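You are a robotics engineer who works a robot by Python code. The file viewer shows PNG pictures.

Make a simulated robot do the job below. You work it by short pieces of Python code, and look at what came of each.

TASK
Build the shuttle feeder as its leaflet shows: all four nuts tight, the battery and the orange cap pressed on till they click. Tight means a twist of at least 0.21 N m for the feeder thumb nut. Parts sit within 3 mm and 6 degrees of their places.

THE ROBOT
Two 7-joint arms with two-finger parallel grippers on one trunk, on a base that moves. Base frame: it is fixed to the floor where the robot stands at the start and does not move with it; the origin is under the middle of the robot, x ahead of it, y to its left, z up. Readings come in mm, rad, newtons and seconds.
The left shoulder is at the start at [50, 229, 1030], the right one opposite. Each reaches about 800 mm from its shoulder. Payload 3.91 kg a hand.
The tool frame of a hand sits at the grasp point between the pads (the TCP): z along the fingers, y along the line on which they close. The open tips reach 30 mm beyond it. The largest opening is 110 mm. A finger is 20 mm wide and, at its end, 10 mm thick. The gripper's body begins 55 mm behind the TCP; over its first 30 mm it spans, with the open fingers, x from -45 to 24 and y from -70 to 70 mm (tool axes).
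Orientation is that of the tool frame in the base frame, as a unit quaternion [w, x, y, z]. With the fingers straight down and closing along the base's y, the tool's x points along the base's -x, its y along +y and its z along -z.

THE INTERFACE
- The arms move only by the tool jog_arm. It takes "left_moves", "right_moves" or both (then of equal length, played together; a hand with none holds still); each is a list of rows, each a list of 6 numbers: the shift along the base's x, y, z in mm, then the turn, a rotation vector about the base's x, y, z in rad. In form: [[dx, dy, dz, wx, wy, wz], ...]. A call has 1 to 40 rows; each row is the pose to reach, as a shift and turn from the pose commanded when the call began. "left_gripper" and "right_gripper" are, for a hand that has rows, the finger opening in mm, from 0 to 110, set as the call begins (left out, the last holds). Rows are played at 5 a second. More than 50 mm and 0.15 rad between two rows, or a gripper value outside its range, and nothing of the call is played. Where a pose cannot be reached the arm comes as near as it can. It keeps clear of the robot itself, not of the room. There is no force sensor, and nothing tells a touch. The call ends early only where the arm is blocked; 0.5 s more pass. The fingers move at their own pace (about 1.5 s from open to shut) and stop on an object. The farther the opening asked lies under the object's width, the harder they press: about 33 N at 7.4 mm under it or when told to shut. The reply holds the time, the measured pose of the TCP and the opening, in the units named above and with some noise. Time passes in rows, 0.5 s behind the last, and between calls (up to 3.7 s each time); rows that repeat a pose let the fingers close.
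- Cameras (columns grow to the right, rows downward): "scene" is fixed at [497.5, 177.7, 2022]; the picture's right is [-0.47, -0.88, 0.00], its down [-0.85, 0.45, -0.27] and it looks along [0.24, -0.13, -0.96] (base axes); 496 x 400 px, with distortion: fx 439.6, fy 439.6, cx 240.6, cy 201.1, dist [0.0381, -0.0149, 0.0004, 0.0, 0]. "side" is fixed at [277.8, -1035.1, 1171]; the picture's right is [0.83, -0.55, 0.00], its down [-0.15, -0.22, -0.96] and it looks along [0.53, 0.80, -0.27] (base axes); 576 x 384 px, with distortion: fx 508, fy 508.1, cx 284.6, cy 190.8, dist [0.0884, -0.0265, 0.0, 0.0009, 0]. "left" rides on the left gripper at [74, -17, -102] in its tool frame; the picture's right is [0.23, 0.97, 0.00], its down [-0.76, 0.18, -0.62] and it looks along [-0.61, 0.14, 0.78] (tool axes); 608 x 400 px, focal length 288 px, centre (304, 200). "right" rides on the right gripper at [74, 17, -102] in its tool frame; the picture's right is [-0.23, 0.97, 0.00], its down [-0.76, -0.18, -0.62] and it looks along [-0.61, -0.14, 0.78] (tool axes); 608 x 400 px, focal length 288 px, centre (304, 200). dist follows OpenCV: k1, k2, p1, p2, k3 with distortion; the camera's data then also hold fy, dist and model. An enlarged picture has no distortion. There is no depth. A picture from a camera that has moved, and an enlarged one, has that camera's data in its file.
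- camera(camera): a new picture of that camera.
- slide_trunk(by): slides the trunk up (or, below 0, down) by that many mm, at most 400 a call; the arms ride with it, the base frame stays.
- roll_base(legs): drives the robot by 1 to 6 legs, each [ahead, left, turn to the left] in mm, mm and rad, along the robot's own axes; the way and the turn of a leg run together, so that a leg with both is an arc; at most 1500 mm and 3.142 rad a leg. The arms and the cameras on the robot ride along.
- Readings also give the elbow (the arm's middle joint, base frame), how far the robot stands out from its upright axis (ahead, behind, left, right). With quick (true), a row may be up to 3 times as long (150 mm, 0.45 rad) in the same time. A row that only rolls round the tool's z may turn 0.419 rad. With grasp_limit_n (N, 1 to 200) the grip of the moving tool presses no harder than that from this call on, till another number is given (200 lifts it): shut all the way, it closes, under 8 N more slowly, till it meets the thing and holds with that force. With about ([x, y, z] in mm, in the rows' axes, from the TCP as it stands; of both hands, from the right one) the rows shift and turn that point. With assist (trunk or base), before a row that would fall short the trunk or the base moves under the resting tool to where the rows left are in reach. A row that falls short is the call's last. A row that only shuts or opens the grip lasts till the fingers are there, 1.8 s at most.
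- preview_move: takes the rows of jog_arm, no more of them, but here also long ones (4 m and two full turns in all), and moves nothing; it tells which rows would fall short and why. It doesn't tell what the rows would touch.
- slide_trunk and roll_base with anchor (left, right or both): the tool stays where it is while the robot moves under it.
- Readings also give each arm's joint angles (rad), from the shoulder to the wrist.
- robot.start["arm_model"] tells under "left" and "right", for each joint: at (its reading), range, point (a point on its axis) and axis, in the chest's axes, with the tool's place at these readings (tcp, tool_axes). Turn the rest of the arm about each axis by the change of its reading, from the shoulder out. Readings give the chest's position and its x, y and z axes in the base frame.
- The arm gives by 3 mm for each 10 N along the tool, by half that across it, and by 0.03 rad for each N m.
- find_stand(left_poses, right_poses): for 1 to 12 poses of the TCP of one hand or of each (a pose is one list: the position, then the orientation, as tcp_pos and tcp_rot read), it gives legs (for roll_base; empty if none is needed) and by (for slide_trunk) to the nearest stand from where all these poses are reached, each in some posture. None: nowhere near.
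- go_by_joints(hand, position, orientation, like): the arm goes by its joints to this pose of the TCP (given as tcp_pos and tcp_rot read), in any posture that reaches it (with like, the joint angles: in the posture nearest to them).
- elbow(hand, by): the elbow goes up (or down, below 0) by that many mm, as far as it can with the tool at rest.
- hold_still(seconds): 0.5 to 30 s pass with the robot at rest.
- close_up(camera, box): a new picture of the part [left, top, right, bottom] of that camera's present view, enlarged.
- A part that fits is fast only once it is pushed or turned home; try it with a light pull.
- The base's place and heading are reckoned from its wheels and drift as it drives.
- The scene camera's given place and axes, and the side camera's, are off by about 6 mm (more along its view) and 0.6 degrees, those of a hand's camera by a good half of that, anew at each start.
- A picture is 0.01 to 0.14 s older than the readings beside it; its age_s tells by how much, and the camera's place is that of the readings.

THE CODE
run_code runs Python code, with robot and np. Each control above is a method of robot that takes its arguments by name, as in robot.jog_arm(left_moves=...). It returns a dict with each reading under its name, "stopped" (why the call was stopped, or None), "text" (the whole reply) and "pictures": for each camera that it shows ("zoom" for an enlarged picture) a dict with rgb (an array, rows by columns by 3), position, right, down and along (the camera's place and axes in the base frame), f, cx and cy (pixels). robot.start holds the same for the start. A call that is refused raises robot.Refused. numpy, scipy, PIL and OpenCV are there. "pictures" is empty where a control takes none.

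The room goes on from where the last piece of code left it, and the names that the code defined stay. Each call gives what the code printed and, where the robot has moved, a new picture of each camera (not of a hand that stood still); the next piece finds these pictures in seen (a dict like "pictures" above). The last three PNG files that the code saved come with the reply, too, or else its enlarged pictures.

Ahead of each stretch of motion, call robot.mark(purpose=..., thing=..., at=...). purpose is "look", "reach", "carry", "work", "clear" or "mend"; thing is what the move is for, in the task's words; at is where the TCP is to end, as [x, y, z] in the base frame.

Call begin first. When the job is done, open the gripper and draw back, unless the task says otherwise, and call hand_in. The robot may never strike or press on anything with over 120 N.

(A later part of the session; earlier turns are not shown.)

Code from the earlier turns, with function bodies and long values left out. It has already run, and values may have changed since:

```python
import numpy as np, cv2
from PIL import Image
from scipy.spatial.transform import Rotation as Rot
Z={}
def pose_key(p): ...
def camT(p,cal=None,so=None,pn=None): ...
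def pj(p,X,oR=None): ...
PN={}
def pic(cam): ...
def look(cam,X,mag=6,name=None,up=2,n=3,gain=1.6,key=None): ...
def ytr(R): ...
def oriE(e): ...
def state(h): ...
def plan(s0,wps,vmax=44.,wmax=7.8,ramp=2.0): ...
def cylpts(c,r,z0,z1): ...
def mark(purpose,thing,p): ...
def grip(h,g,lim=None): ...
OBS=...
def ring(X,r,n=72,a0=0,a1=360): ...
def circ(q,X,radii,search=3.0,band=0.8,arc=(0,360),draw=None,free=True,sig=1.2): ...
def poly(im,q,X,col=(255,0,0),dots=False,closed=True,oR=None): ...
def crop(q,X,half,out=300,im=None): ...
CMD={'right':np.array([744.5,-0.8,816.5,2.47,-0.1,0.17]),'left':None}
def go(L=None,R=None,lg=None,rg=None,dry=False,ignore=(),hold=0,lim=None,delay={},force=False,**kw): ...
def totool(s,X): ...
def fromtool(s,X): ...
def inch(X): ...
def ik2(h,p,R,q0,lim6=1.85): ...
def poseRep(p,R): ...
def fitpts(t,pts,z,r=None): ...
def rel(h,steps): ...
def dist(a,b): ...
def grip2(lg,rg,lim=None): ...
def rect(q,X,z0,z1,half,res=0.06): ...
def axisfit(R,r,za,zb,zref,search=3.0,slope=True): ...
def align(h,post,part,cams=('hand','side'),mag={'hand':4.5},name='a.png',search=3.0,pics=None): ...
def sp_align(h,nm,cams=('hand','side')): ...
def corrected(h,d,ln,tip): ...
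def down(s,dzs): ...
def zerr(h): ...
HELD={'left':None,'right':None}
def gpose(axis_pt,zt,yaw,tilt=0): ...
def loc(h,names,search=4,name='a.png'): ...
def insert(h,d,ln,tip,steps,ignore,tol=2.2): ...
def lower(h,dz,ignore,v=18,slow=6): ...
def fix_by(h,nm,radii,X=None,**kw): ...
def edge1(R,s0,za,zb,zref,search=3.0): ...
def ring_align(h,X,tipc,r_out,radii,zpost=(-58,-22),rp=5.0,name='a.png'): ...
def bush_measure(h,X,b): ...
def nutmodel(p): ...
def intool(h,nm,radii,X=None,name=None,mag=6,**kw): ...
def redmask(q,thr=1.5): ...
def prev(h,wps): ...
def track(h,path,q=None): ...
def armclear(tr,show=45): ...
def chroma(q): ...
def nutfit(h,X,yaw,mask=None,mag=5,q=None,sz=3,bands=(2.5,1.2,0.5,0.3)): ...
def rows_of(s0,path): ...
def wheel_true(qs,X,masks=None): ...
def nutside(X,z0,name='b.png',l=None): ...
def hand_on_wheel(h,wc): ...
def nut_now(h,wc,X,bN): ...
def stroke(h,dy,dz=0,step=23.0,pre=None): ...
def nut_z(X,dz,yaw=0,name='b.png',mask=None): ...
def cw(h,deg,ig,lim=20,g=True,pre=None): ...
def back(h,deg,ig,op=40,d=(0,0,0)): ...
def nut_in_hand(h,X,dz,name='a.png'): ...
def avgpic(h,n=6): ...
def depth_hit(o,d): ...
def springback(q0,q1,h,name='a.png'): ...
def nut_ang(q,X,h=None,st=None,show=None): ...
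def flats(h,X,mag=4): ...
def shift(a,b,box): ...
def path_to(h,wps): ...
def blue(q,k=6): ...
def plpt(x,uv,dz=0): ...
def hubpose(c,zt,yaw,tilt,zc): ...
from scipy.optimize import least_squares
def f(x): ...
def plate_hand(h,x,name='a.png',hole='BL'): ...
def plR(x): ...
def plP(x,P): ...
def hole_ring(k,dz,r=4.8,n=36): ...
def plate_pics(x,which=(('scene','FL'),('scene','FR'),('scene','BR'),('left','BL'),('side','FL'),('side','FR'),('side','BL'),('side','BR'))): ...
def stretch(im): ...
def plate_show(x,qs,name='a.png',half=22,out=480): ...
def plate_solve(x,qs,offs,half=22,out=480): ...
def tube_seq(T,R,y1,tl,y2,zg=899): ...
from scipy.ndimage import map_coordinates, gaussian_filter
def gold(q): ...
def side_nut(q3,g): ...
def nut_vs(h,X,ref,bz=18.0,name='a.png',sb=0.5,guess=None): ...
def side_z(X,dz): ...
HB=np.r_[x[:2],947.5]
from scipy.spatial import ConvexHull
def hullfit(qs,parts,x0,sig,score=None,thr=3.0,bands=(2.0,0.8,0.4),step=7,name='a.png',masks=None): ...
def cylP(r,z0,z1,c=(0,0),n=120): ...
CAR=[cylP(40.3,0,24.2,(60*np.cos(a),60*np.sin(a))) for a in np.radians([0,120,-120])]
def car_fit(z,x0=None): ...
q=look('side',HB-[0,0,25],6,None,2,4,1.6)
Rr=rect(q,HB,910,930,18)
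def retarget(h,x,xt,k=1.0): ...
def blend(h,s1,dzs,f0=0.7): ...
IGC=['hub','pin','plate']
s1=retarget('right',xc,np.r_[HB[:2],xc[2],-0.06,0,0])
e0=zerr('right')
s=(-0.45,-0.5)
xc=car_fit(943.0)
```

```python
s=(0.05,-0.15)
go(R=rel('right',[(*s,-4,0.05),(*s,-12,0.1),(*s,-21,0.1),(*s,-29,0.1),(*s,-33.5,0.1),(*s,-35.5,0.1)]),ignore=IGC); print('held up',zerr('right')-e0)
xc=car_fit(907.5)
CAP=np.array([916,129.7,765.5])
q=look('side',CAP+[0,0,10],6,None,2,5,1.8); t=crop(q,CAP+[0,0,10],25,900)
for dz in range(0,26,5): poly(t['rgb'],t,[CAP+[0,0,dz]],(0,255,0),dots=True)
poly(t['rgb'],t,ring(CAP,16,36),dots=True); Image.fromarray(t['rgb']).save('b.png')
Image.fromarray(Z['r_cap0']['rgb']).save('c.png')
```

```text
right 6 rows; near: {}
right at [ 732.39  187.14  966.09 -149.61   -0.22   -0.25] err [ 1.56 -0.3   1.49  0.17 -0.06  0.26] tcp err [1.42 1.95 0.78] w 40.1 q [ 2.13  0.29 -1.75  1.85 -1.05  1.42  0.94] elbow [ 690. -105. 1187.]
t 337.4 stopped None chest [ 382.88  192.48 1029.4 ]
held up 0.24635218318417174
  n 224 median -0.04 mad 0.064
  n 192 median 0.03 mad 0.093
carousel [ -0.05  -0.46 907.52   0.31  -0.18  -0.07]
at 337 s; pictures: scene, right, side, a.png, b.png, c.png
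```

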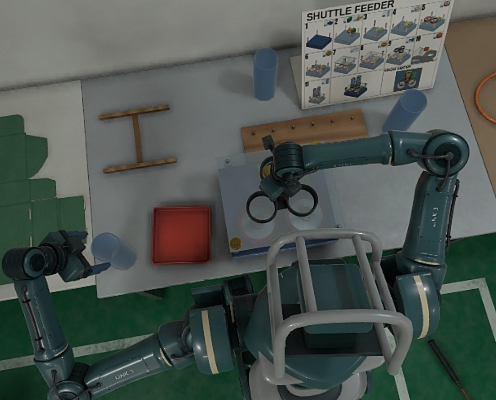

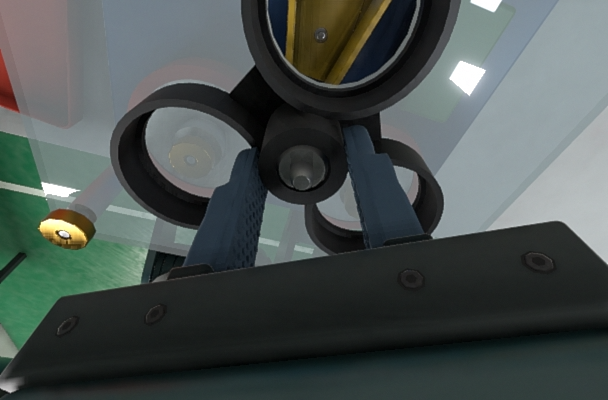

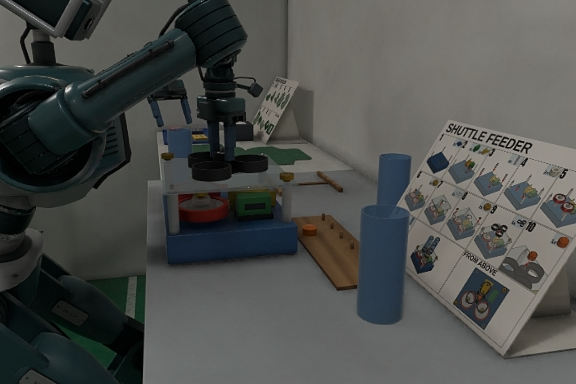

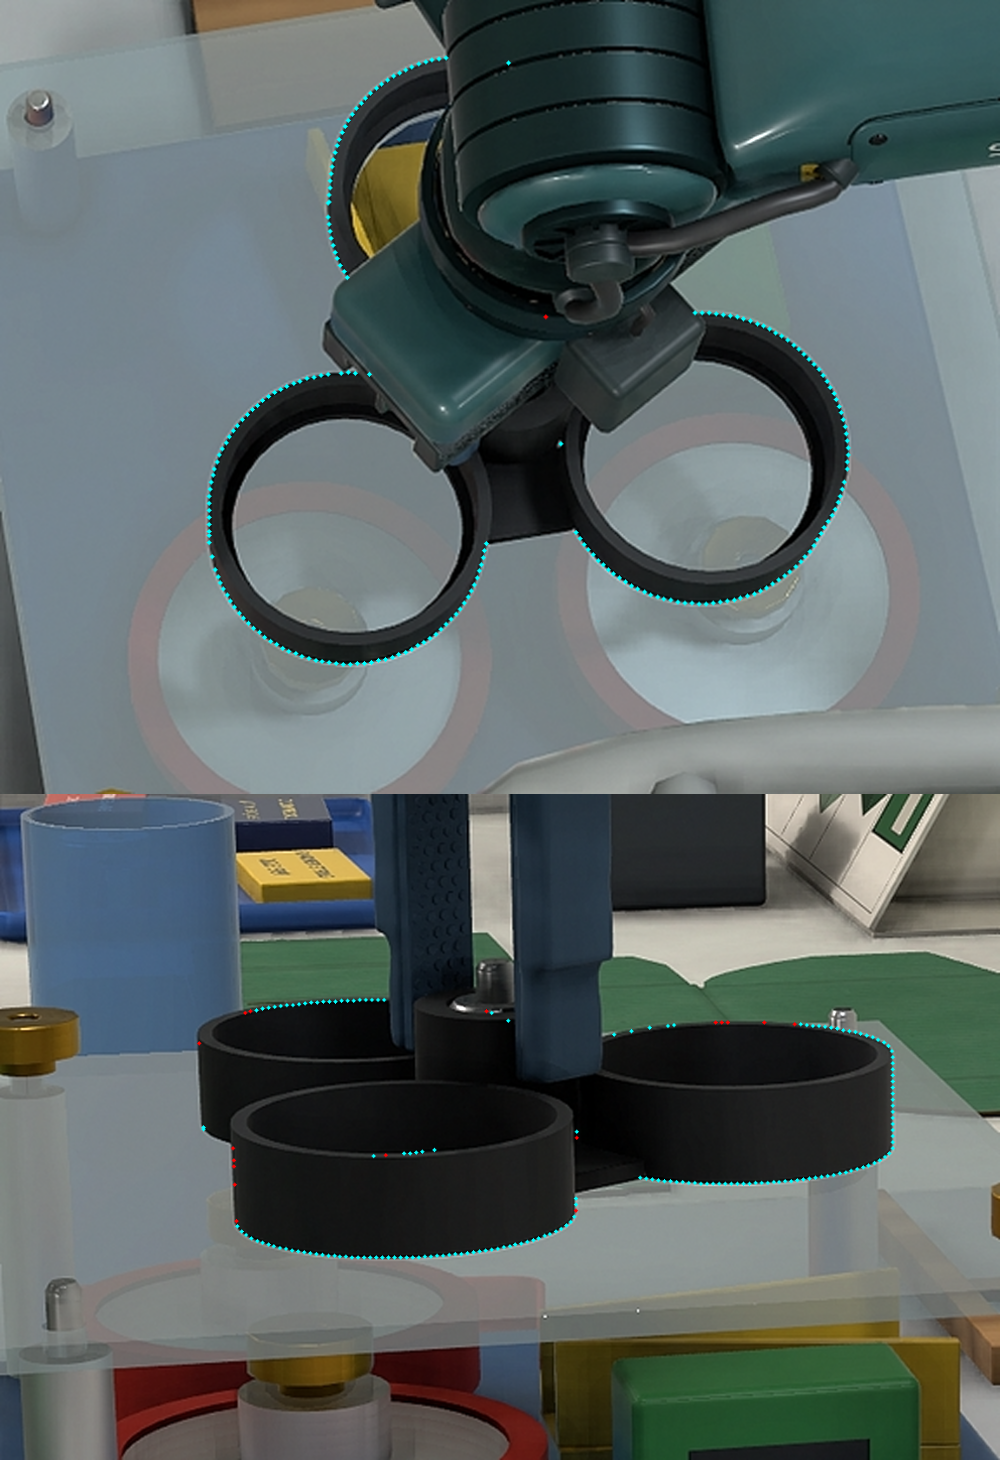

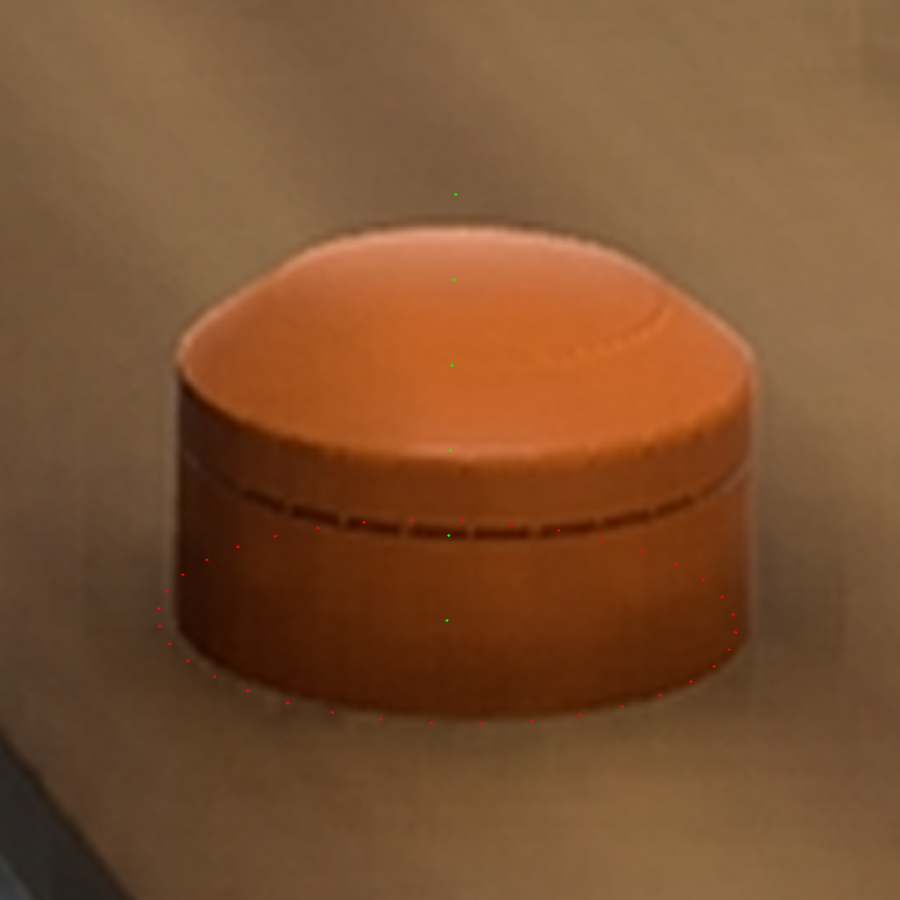

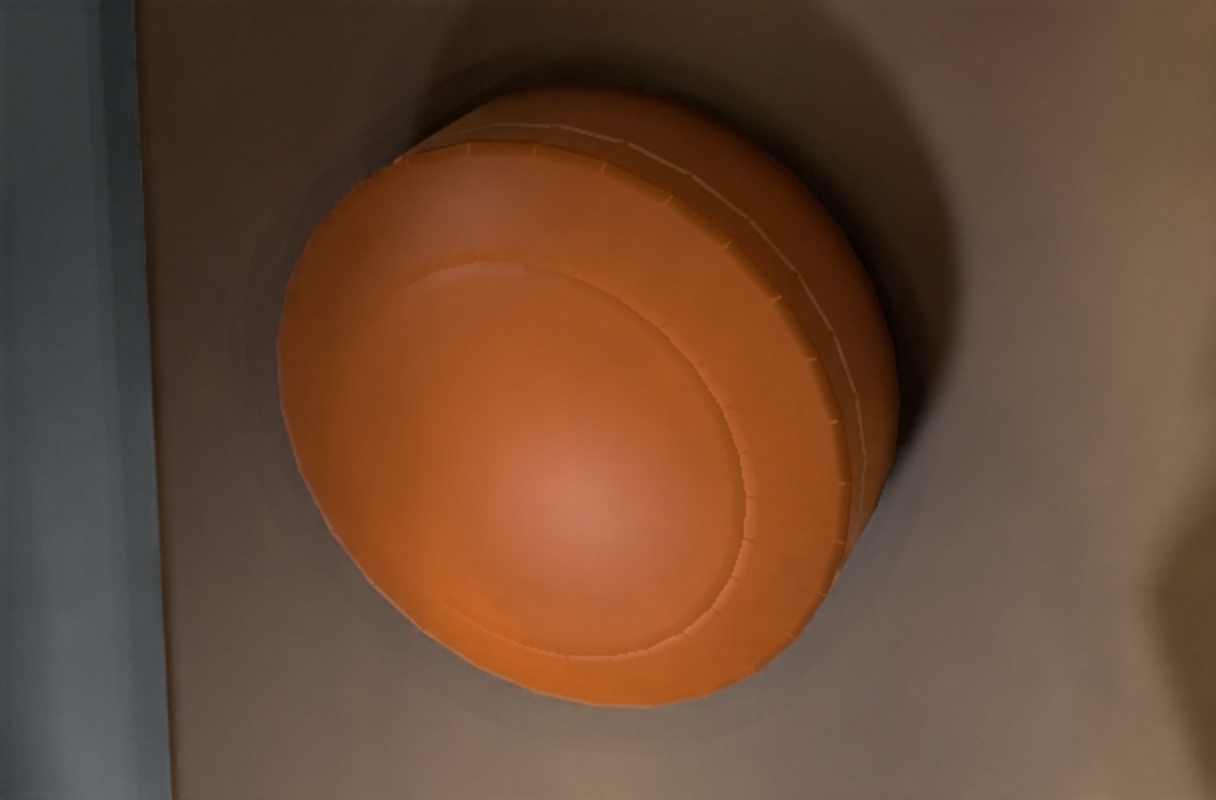

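```python
HELD['right']=None; OBS['CH']=('c',HB[0],HB[1],20,947.5)
for k,a in ((1,0),(2,120),(3,-120)): OBS['CR%d'%k]=('c',HB[0]+60*np.cos(np.radians(a)),HB[1]+60*np.sin(np.radians(a)),40.4,931.7)
CAP=np.array([916.9,130.2,765.5]); OBS['cap']=('c',CAP[0],CAP[1],16,785)
c=CMD['right']
Rw=[(c[:3]+[0,0,42],c[3]-1,0,0,dict(r=18)),([CAP[0]+12,CAP[1]+2,1000],-176,0,0,dict(r=45)),([CAP[0]+9,CAP[1],900],-180,0,0,dict(r=20)),([CAP[0]+5.5,CAP[1],826],-180,0,0)]
mark('reach','orange cap',[CAP[0],CAP[1],798])
go(R=Rw,rg=52,delay={'right':2},dry=True); print(armclear(track('right',plan(c,Rw))))
```

```text
right 14 rows; near: {'finger/hub': (13.2, 0.0), 'finger/CH': (5.9, 0.0), 'finger/CR1': (6.1, 0.0), 'finger/CR2': (3.1, 0.0), 'finger/CR3': (2.6, 0.0), 'body/plate': (12.0, 14.0)}
{}
at 337 s; pictures: scene, side
```

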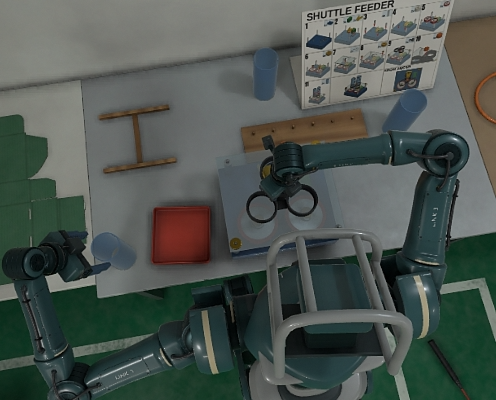

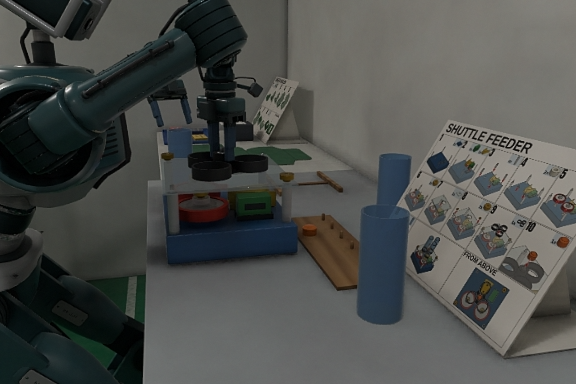

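```python
go(R=Rw,rg=52,delay={'right':2})
def orange(q):
    a=q['rgb'].astype(np.float32); return 255-np.clip((a[...,0]-a[...,1])/(a[...,0]+a[...,1]+6)*600,0,255)
CAPM=[np.vstack([cylP(16,0.3,15),cylP(11.3,19,19.2),cylP(6,19.6,19.7)])]
st=state('right'); q=look('right',CAP+[0,0,10],4,None,2,4,1.3); qd=look('side',CAP+[0,0,10],6,None,2,4,1.6)
x=hullfit([q],CAPM,[*CAP,0,0,0],[3,3,2,0,0,0],score=orange,thr=4,bands=(3,1.2,0.5),name='a.png'); print('hand',x[:3]-CAP,'tool',totool(st,x[:3]),st)
x2=hullfit([qd],CAPM,[*CAP,0,0,0],[3,3,0,0,0,0],score=orange,thr=4,name='b.png'); print('side',x2[:3]-CAP)
qs=look('scene',HB+[0,0,-25],4.5,None,2,5,1.8); xc=hullfit([qs],CAR,[HB[0],HB[1],907.5,0,0,0],[3,3,0,3,0,0],thr=8,name='c.png'); print('carousel',xc-np.r_[HB[:2],0,0,0,0])
```

```text
right 14 rows; near: {'finger/hub': (13.2, 0.0), 'finger/CH': (5.9, 0.0), 'finger/CR1': (6.1, 0.0), 'finger/CR2': (3.1, 0.0), 'finger/CR3': (2.6, 0.0), 'body/plate': (12.0, 14.0)}
right at [ 924.31  131.85  827.45 -179.7     0.01    0.08] err [1.91 1.65 1.45 0.3  0.01 0.08] tcp err [ 1.04  0.41 -0.03] w 52.1 q [ 1.79  0.22 -2.    1.21 -1.23  1.31  0.9 ] elbow [ 735.  -87. 1088.]
t 340.8 stopped None chest [ 382.88  192.16 1029.9 ]
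  n 220 median -0.0 mad 0.062
hand [-1.18  0.72  1.23] tool [-8.59  0.81 60.73] [ 924.31  131.85  827.45 -179.7     0.01    0.08]
  n 50 median 0.02 mad 0.05
side [-0.   -0.98  0.  ]
  n 287 median -0.04 mad 0.044
carousel [ -0.19  -0.57 907.5    0.37   0.     0.  ]
at 341 s; pictures: scene, right, side, a.png, b.png, c.png
```

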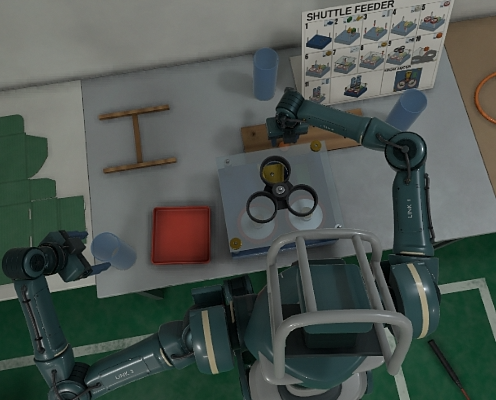

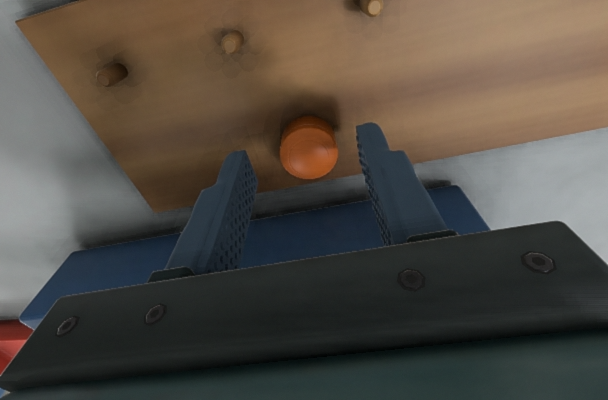

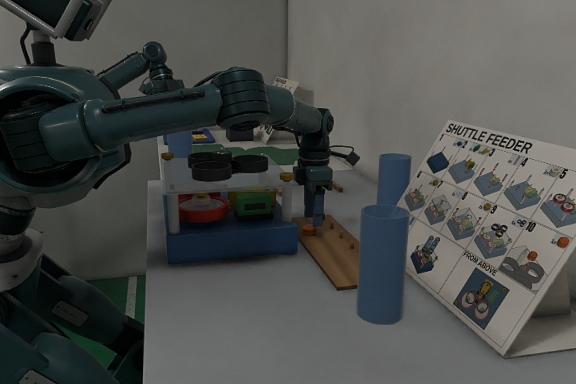

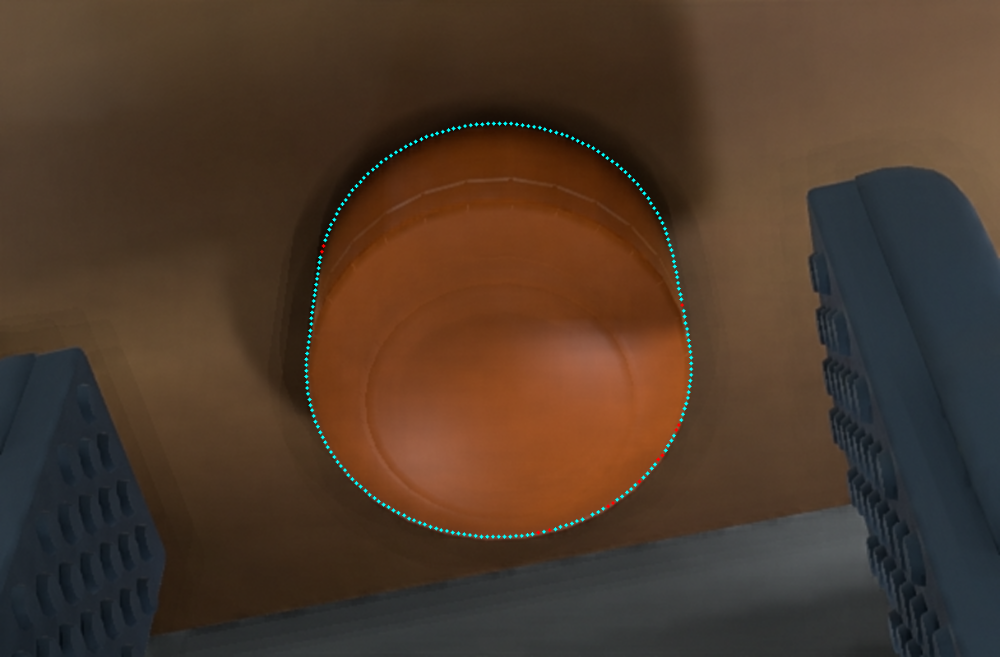

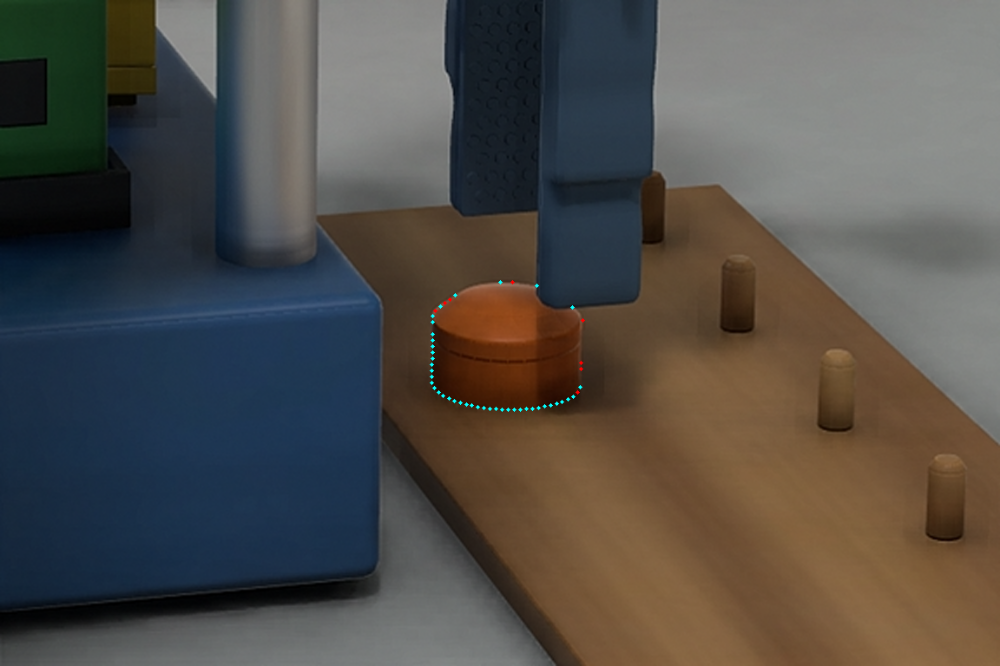

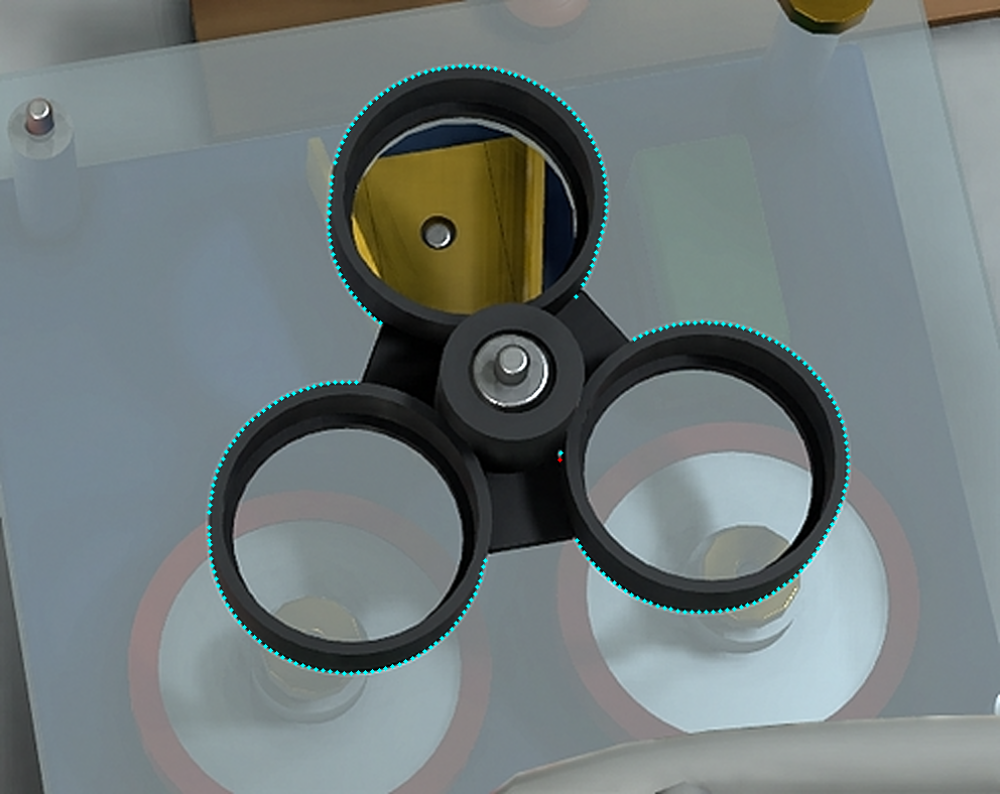

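```python
mark('reach','orange cap',[CAP[0],CAP[1],798])
go(R=rel('right',[(-0.5,-0.3,-7),(-2.5,-0.7,-16),(-6,-0.9,-24),(-8.5,-0.9,-28.2)]),rg=44,ignore=['cap','plate'])
grip('right',0,200)
st=state('right'); X=fromtool(st,[0,0,32.5]); q=look('right',X+[0,0,10],4,None,2,4,1.3)
x=hullfit([q],CAPM,[*X,0,0,0],[3,3,2,0,0,0],score=orange,thr=4,bands=(3,1.2,0.5),name='a.png'); bCap=totool(st,x[:3]); print('cap in tool',bCap)
q=look('scene',HB+[0,0,10],6,None,2,6,1.5); cc,rr,e,_=circ(q,HB+[0,0,10.9],[3.8],0.8); print('pin',cc-HB,rr,e)
qd=look('side',CAP+[0,0,10],6,'b.png',2,3,1.8)
OBS.pop('cap',None); HELD['right']=cylpts([0,0],16,13,32.5)
c=CMD['right']; Gk=np.array([HB[0]-1.6,HB[1]-0.5,958.4+5+32.5])
Rw=[(c[:3]+[9,0,22],-180,0,0,dict(r=8,v=20)),(c[:3]+[13,0,110],-180,0,0,dict(r=30)),([905,138,1012],-180,0,0,dict(r=45)),(Gk+[12,-4,18],-180,0,0,dict(r=12)),(Gk,-180,0,0,dict(v=10))]
go(R=Rw,ignore=['board'],dry=True)
```

```text
right 4 rows; near: {'finger/table': (10.3, 4.0), 'finger/board': (2.3, 4.0)}
right at [ 915.94  130.95  798.45 -179.7    -0.01   -0.01] err [ 2.04  1.65  0.65  0.3  -0.01 -0.01] tcp err [2.04 2.88 1.57] w 44.2 q [ 1.75  0.23 -2.02  1.25 -1.26  1.25  0.93] elbow [ 736.  -87. 1075.]
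t 342.1 stopped None chest [ 382.88  192.16 1029.9 ]
width 30.7 t 342.8 None
  n 246 median 0.0 mad 0.047
cap in tool [-0.79 -0.23 33.09]
pin [-0.28  0.12 10.9 ] [3.86] 0.03684418991165195
right 13 rows; near: {'finger/table': (10.3, 0.0), 'finger/pin': (12.5, 13.0), 'body/plate': (3.5, 0.0), 'wrist/plate': (0.3, 0.0), 'held/table': (7.8, 0.0), 'held/pin': (10.6, 13.0)}
at 343 s; pictures: scene, right, side, a.png, b.png
```

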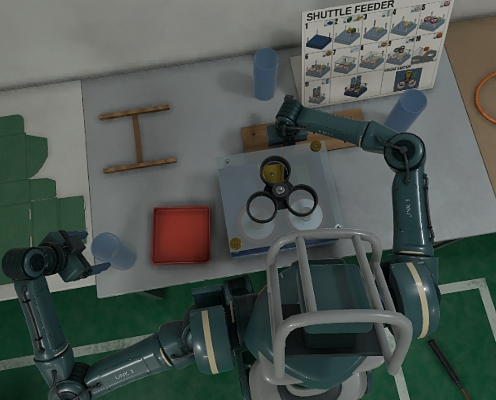

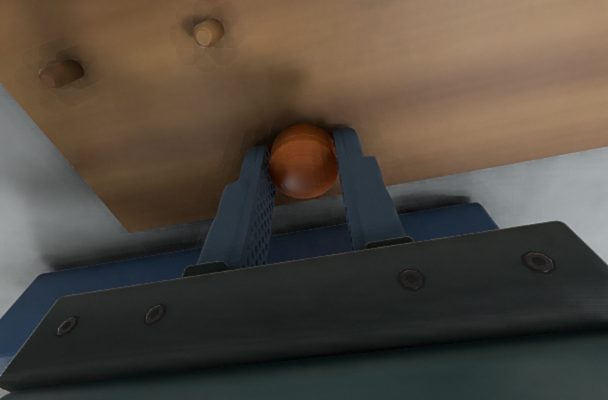

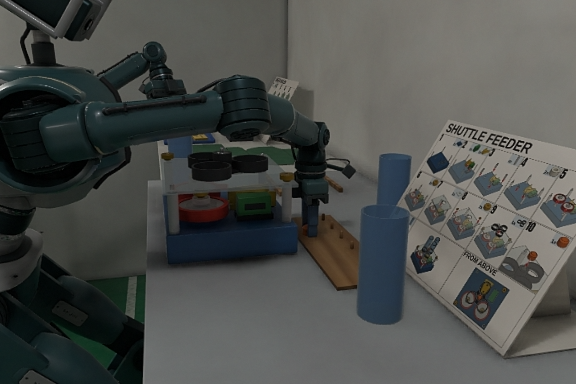

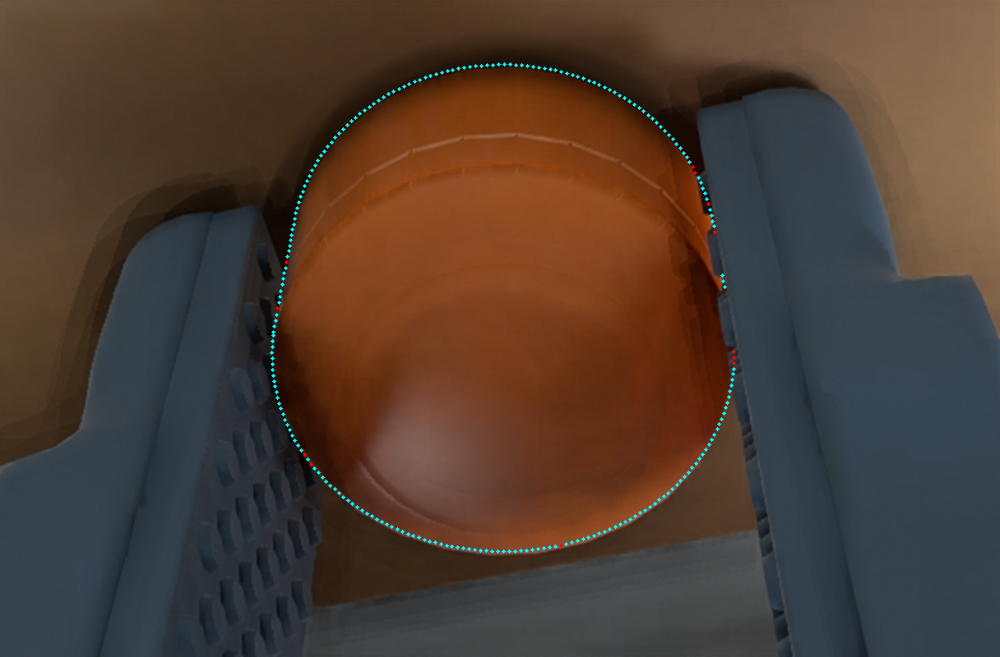

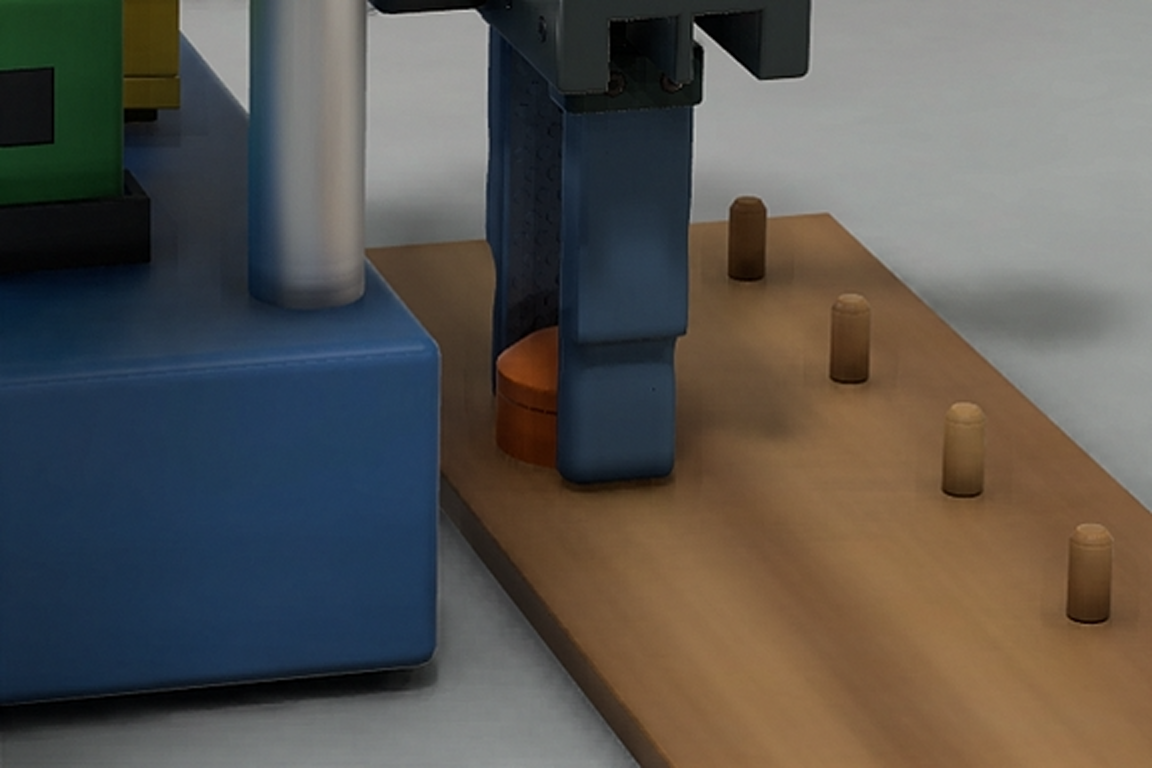

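```python
Gk=np.array([HB[0]-1.2,HB[1]-0.3,958.4+4.5+33]); yk=-125
Rw=[(c[:3]+[9,0,22],-180,0,0,dict(r=8,v=20)),(c[:3]+[13,0,110],-180,0,0,dict(r=30)),([905,138,1012],-172,0,0,dict(r=45)),(Gk+[12,-4,18],yk-2,0,0,dict(r=12)),(Gk,yk,0,0,dict(v=10))]
mark('carry','orange cap onto the pin',Gk)
go(R=Rw,ignore=['board'],force=True)
PIN=HB+[0,0,10.9]
qd=look('side',PIN+[0,0,5],6,None,2,4,2.0); t=crop(qd,PIN+[0,0,5],32,900); poly(t['rgb'],t,ring(PIN,3.6,16),dots=True); poly(t['rgb'],t,ring(PIN-[0,0,5],5,16),dots=True); Image.fromarray(t['rgb']).save('b.png')
q=look('right',PIN,2,'a.png',2,4,1.8); qs=look('scene',PIN,6,'c.png',2,4,1.8)
```

```text
right 15 rows; near: {'finger/table': (10.3, 0.0), 'finger/pin': (11.8, 15.0), 'body/plate': (3.5, 0.0), 'wrist/plate': (0.3, 0.0), 'held/table': (7.8, 0.0), 'held/pin': (10.9, 15.0)}
right at [ 734.27  189.74  996.34 -124.91    0.14    0.09] err [1.1  0.48 0.44 0.09 0.14 0.09] tcp err [1.79 1.46 0.88] w 30.8 q [ 2.12  0.29 -1.65  1.78 -1.04  1.54  0.51] elbow [ 692. -107. 1186.]
t 346.2 stopped None chest [ 382.88  192.16 1030.1 ]
at 346 s; pictures: scene, right, side, b.png, a.png, c.png
```

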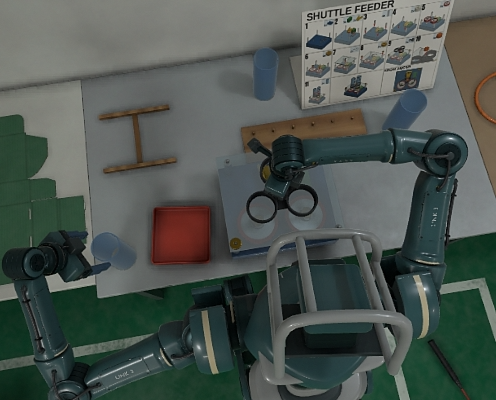

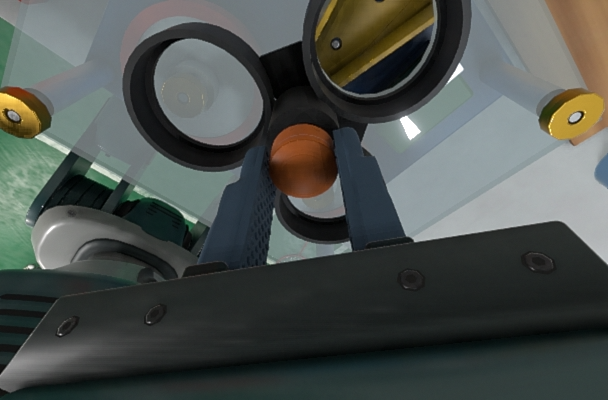

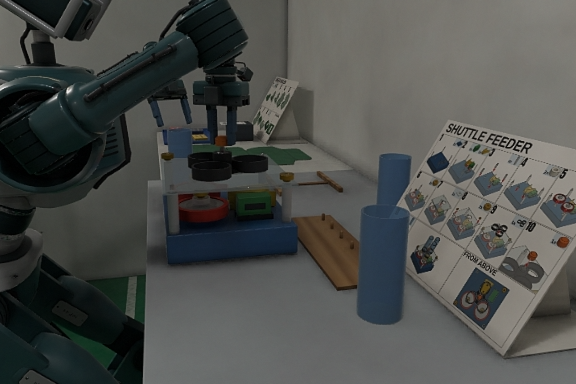

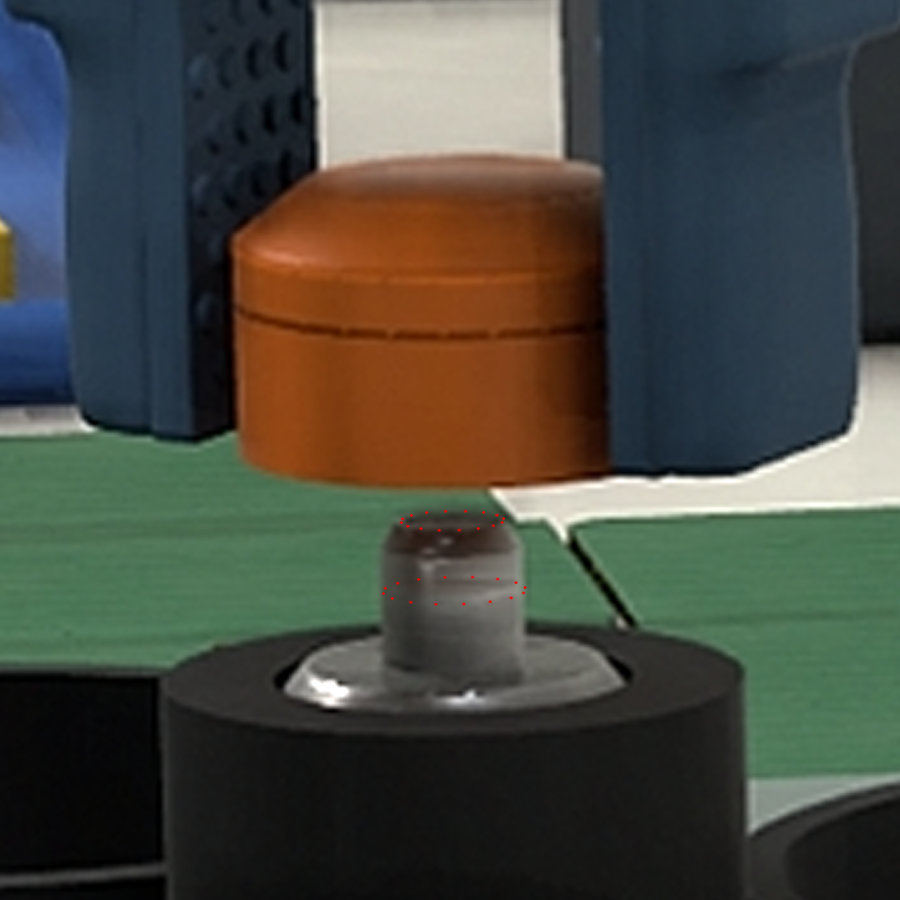

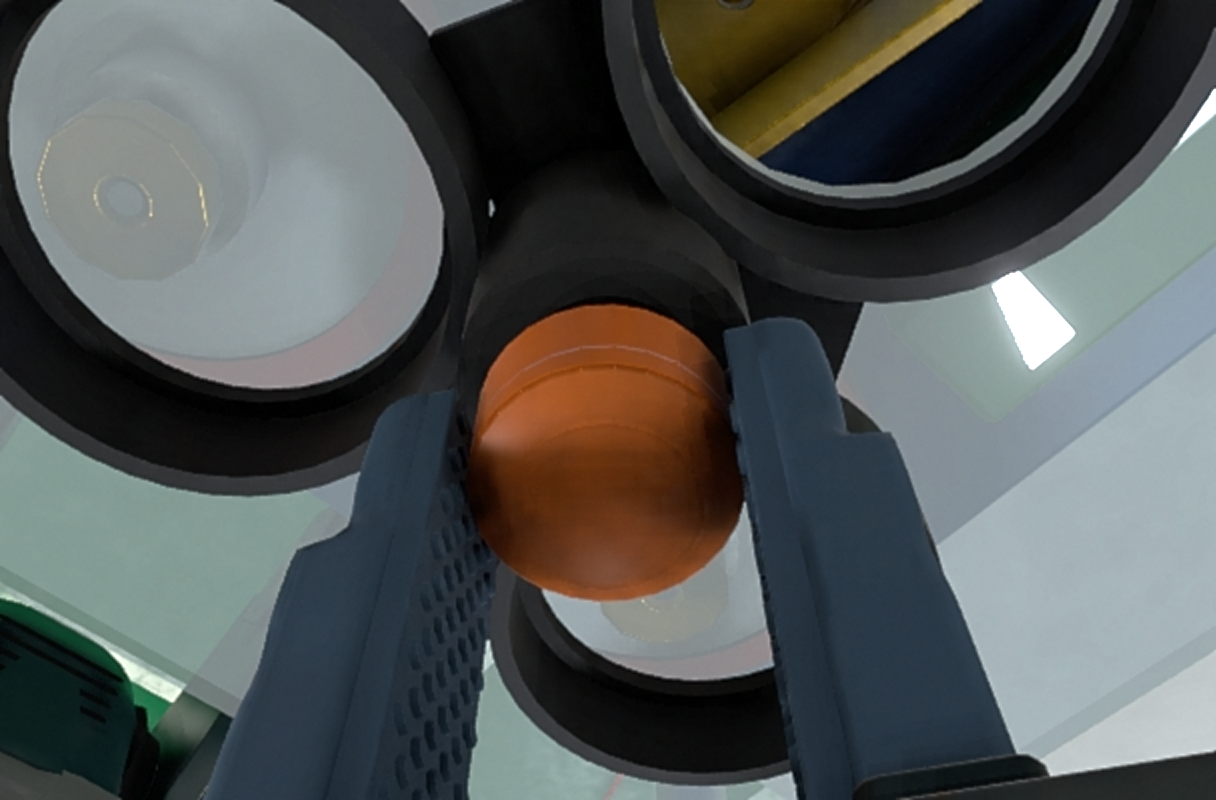

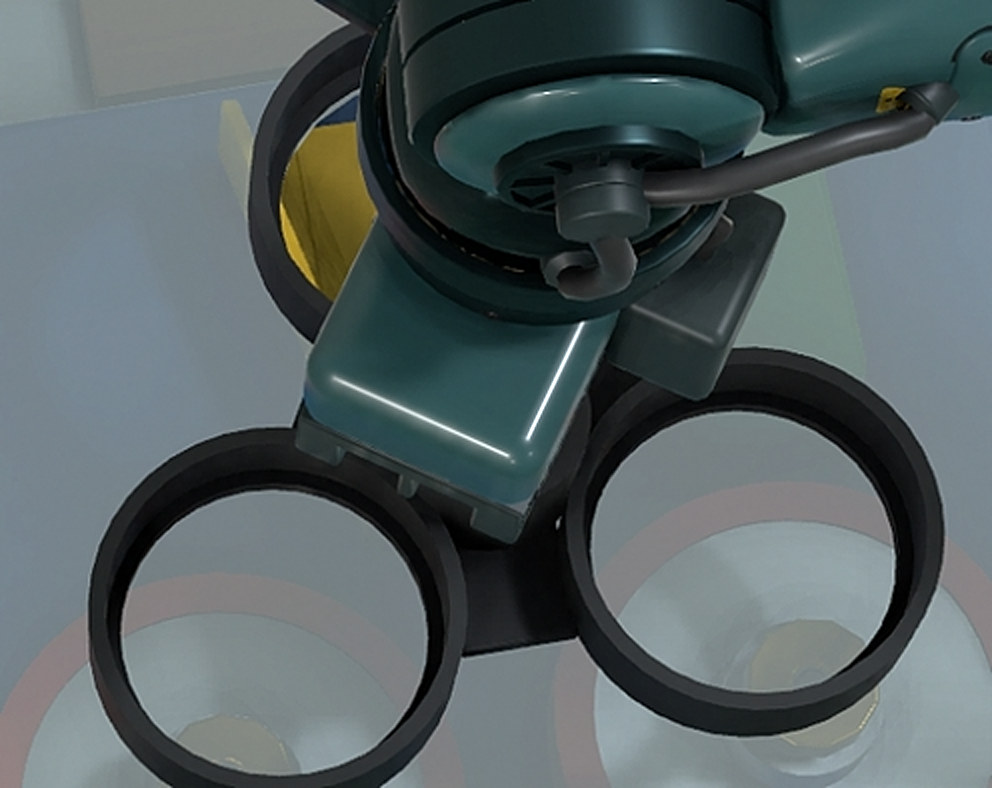

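```python
XC=np.array([HB[0]-0.19,HB[1]-0.57,907.5,0.37,0,0])
def cap_vs(zb,save=True):
    h='right'; PN.pop(pose_key(pic(h)),None); st=state(h)
    q=look(h,HB,1.15,None,2,4,1.5); xa=hullfit([q],CAR,XC,[3,3,3,0.5,0.3,0.3],thr=8,bands=(3,1,0.5),name='a.png')
    X=fromtool(st,bCap); q=look(h,X+[0,0,10],4,None,2,4,1.3); xk=hullfit([q],CAPM,[*X,0,0,0],[3,3,1,0,0,0],score=orange,thr=4,bands=(2,1.0,0.5),name='c.png')
    true=XC[:3]+plR(XC)@plR(xa).T@(xk[:3]-xa[:3]); print('carousel seen off by',xa-XC,'cap in tool',totool(st,xk[:3])); print('hand camera: cap rim minus pin tip',true-PIN)
    qd=look('side',true+[0,0,5],6,None,2,4,1.6); xs=hullfit([qd],CAPM,[*true,0,0,0],[1,0.05,2,0,0,0],score=orange,thr=5,name='b.png',step=4); print('side: cap rim minus pin tip',xs[:3]-PIN)
    return true-PIN,xs[:3]-PIN
dh,ds=cap_vs(963)
```

```text
n 233 median 0.02 mad 0.067
  n 235 median -0.0 mad 0.055
carousel seen off by [-2.37 -1.43 -0.22  0.1  -0.12  0.03] cap in tool [-0.53 -0.16 32.65]
hand camera: cap rim minus pin tip [1.96 1.19 5.5 ]
  n 93 median 0.04 mad 0.085
side: cap rim minus pin tip [0.78 1.19 4.74]
at 346 s; pictures: a.png, c.png, b.png
```

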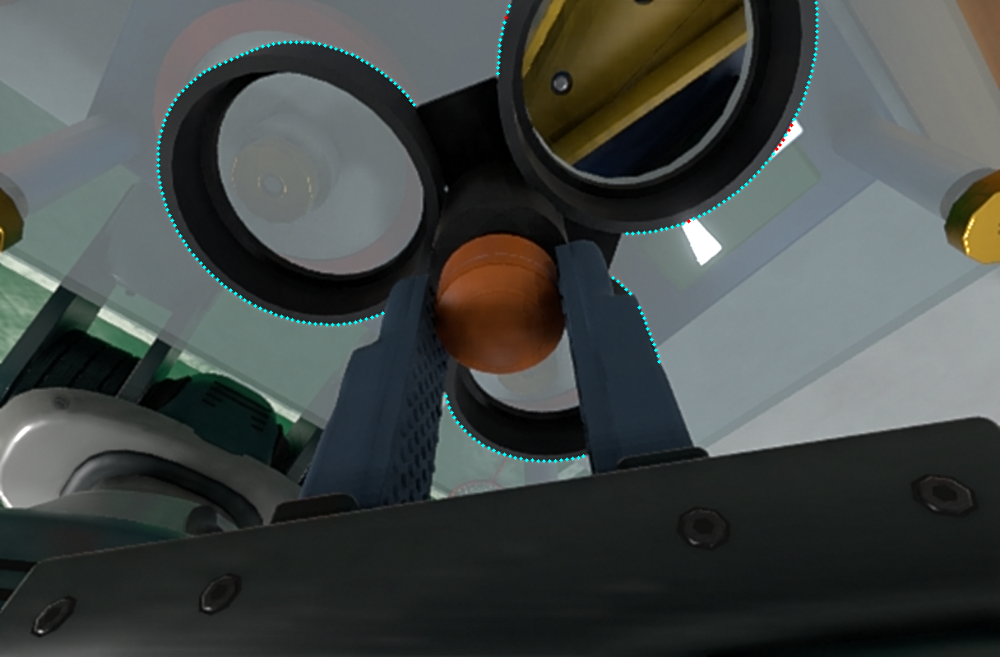

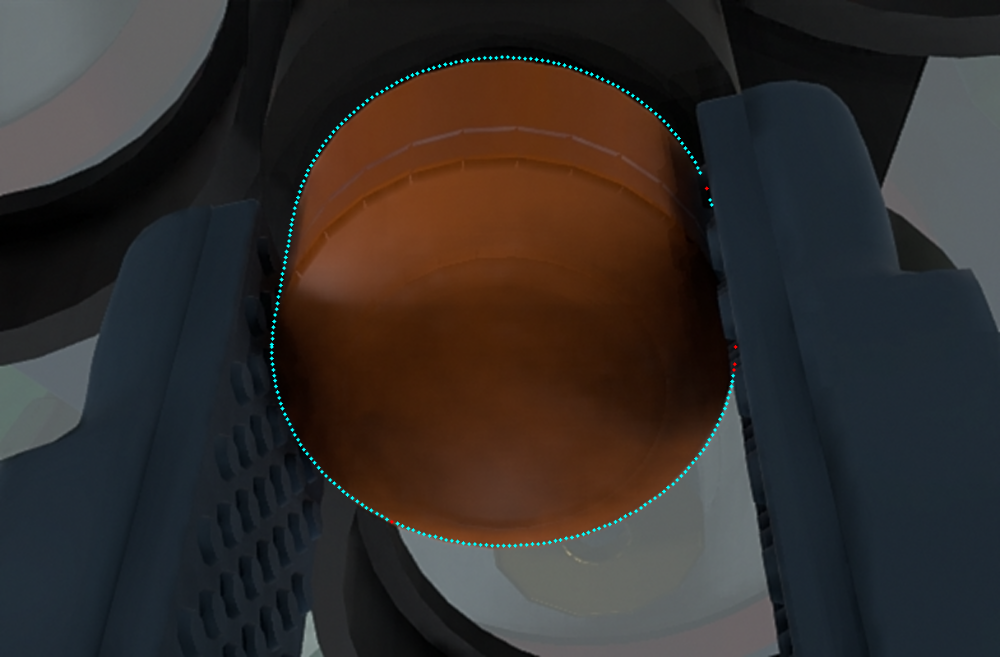

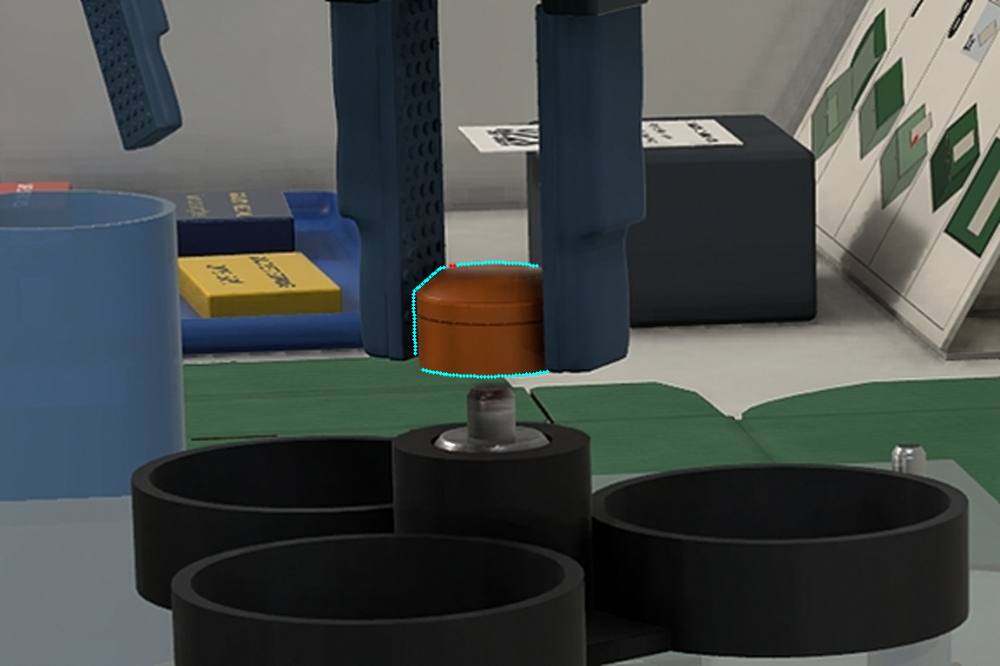

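```python
def side_edges(q,X,items):
    """items: (height above X, expected lateral place, sign of the brightness step going right); returns lateral places"""
    o=camT(q)[0]; w=(X-o)*[1,1,0]; w/=np.linalg.norm(w); u=np.array([w[1],-w[0],0]); G=gaussian_filter(q['rgb'].astype(float)@[0.3,0.59,0.11],0.8); s=np.arange(-2,2,0.03); out=[]
    for zs,s0,sg in items:
        p=np.mean([map_coordinates(G,pj(q,X+[0,0,z]+(s0+s)[:,None]*u)[:,::-1].T,order=1) for z in zs],0); g=np.gradient(p)*sg; k=g.argmax(); m=slice(max(0,k-10),k+11); out.append(s0+(s[m]*np.maximum(g[m],0)).sum()/np.maximum(g[m],0).sum())
    return np.array(out),u
qd=look('side',PIN+[0,0,5],6,None,2,8,1.6)
e,u=side_edges(qd,PIN,[(np.arange(8,14,.5),-14.7,1),(np.arange(15.5,19,.5),-14.7,1),(np.arange(-6,-2,.5),-5,1),(np.arange(-6,-2,.5),5,-1),(np.arange(-20,-14,.5),20,1)]); print(e,u)
t=crop(qd,PIN+[-8,0,8],14,900); t['rgb']=stretch(t['rgb'])
for zz,ee in ((11,e[0]),(17,e[1]),(-4,e[2]),(-4,e[3])): poly(t['rgb'],t,[PIN+[0,0,zz+k]+ee*u for k in (-1,0,1)],dots=True)
Image.fromarray(t['rgb']).save('b.png')
```

```text
[-14.78 -14.75  -5.84   4.89  20.18] [ 0.99 -0.13  0.  ]
at 346 s; pictures: b.png
```

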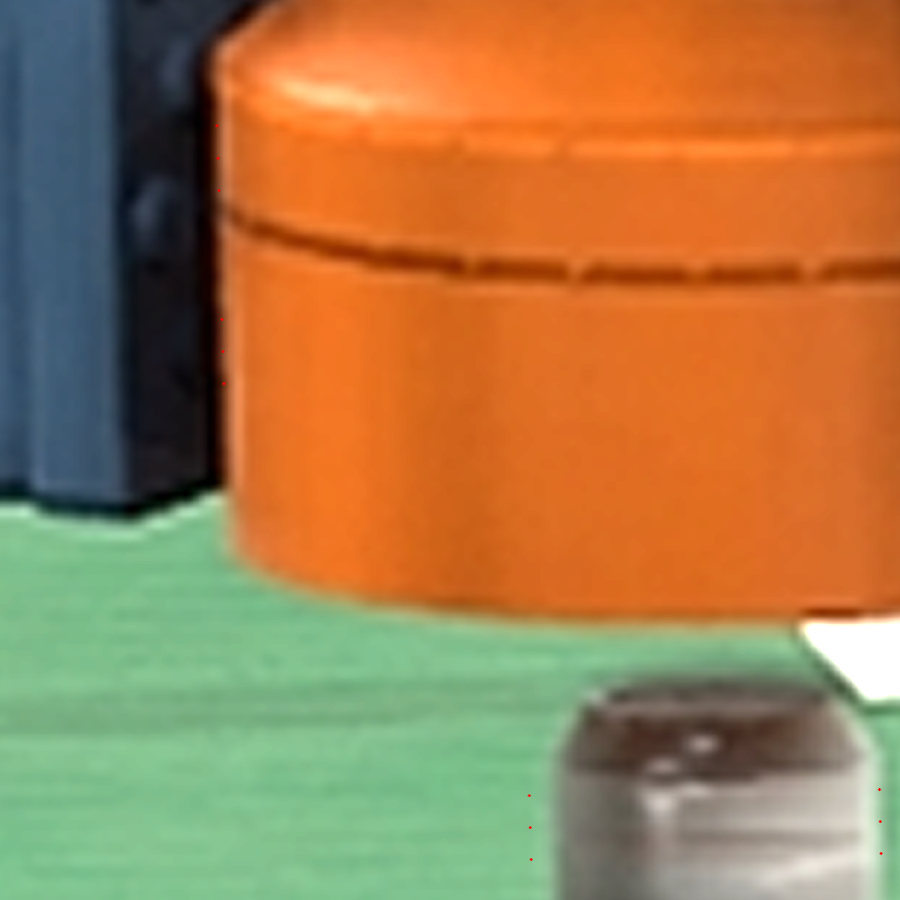

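```python
IGK=['pin','hub','CH']
s=(-1.65,-1.05)
go(R=rel('right',[(s[0]*.7,s[1]*.7,-1.2),(*s,-3.6)]),ignore=IGK)
dh,ds=cap_vs(960)
qd=look('side',PIN+[0,0,5],6,None,2,6,1.6)
e,u=side_edges(qd,PIN,[(np.arange(4.5,10,.5),-16,1),(np.arange(12.5,15.5,.5),-16,1),(np.arange(-6,-2,.5),5,-1)]); print(e,'cap minus pin, sideways',e[:2].mean()+16-(e[2]-4.96),'hand camera',dh@u)
```

```text
right 2 rows; near: {}
right at [ 733.87  188.38  993.04 -124.91    0.05    0.06] err [2.35 0.17 0.74 0.09 0.05 0.06] tcp err [1.62 1.05 1.08] w 30.8 q [ 2.11  0.29 -1.66  1.8  -1.05  1.54  0.52] elbow [ 695. -105. 1184.]
t 347.0 stopped None chest [ 382.88  192.16 1030.1 ]
  n 238 median 0.01 mad 0.06
  n 237 median -0.01 mad 0.056
carousel seen off by [-1.69 -1.27 -0.4   0.07 -0.13  0.14] cap in tool [-0.53 -0.16 32.65]
hand camera: cap rim minus pin tip [ 0.9  -0.17  2.4 ]
  n 79 median 0.06 mad 0.075
side: cap rim minus pin tip [-0.24 -0.17  1.39]
[-15.67 -15.69   4.98] cap minus pin, sideways 0.30313986317052244 hand camera 0.9103249532625509
at 347 s; pictures: scene, right, side, a.png, c.png, b.png
```

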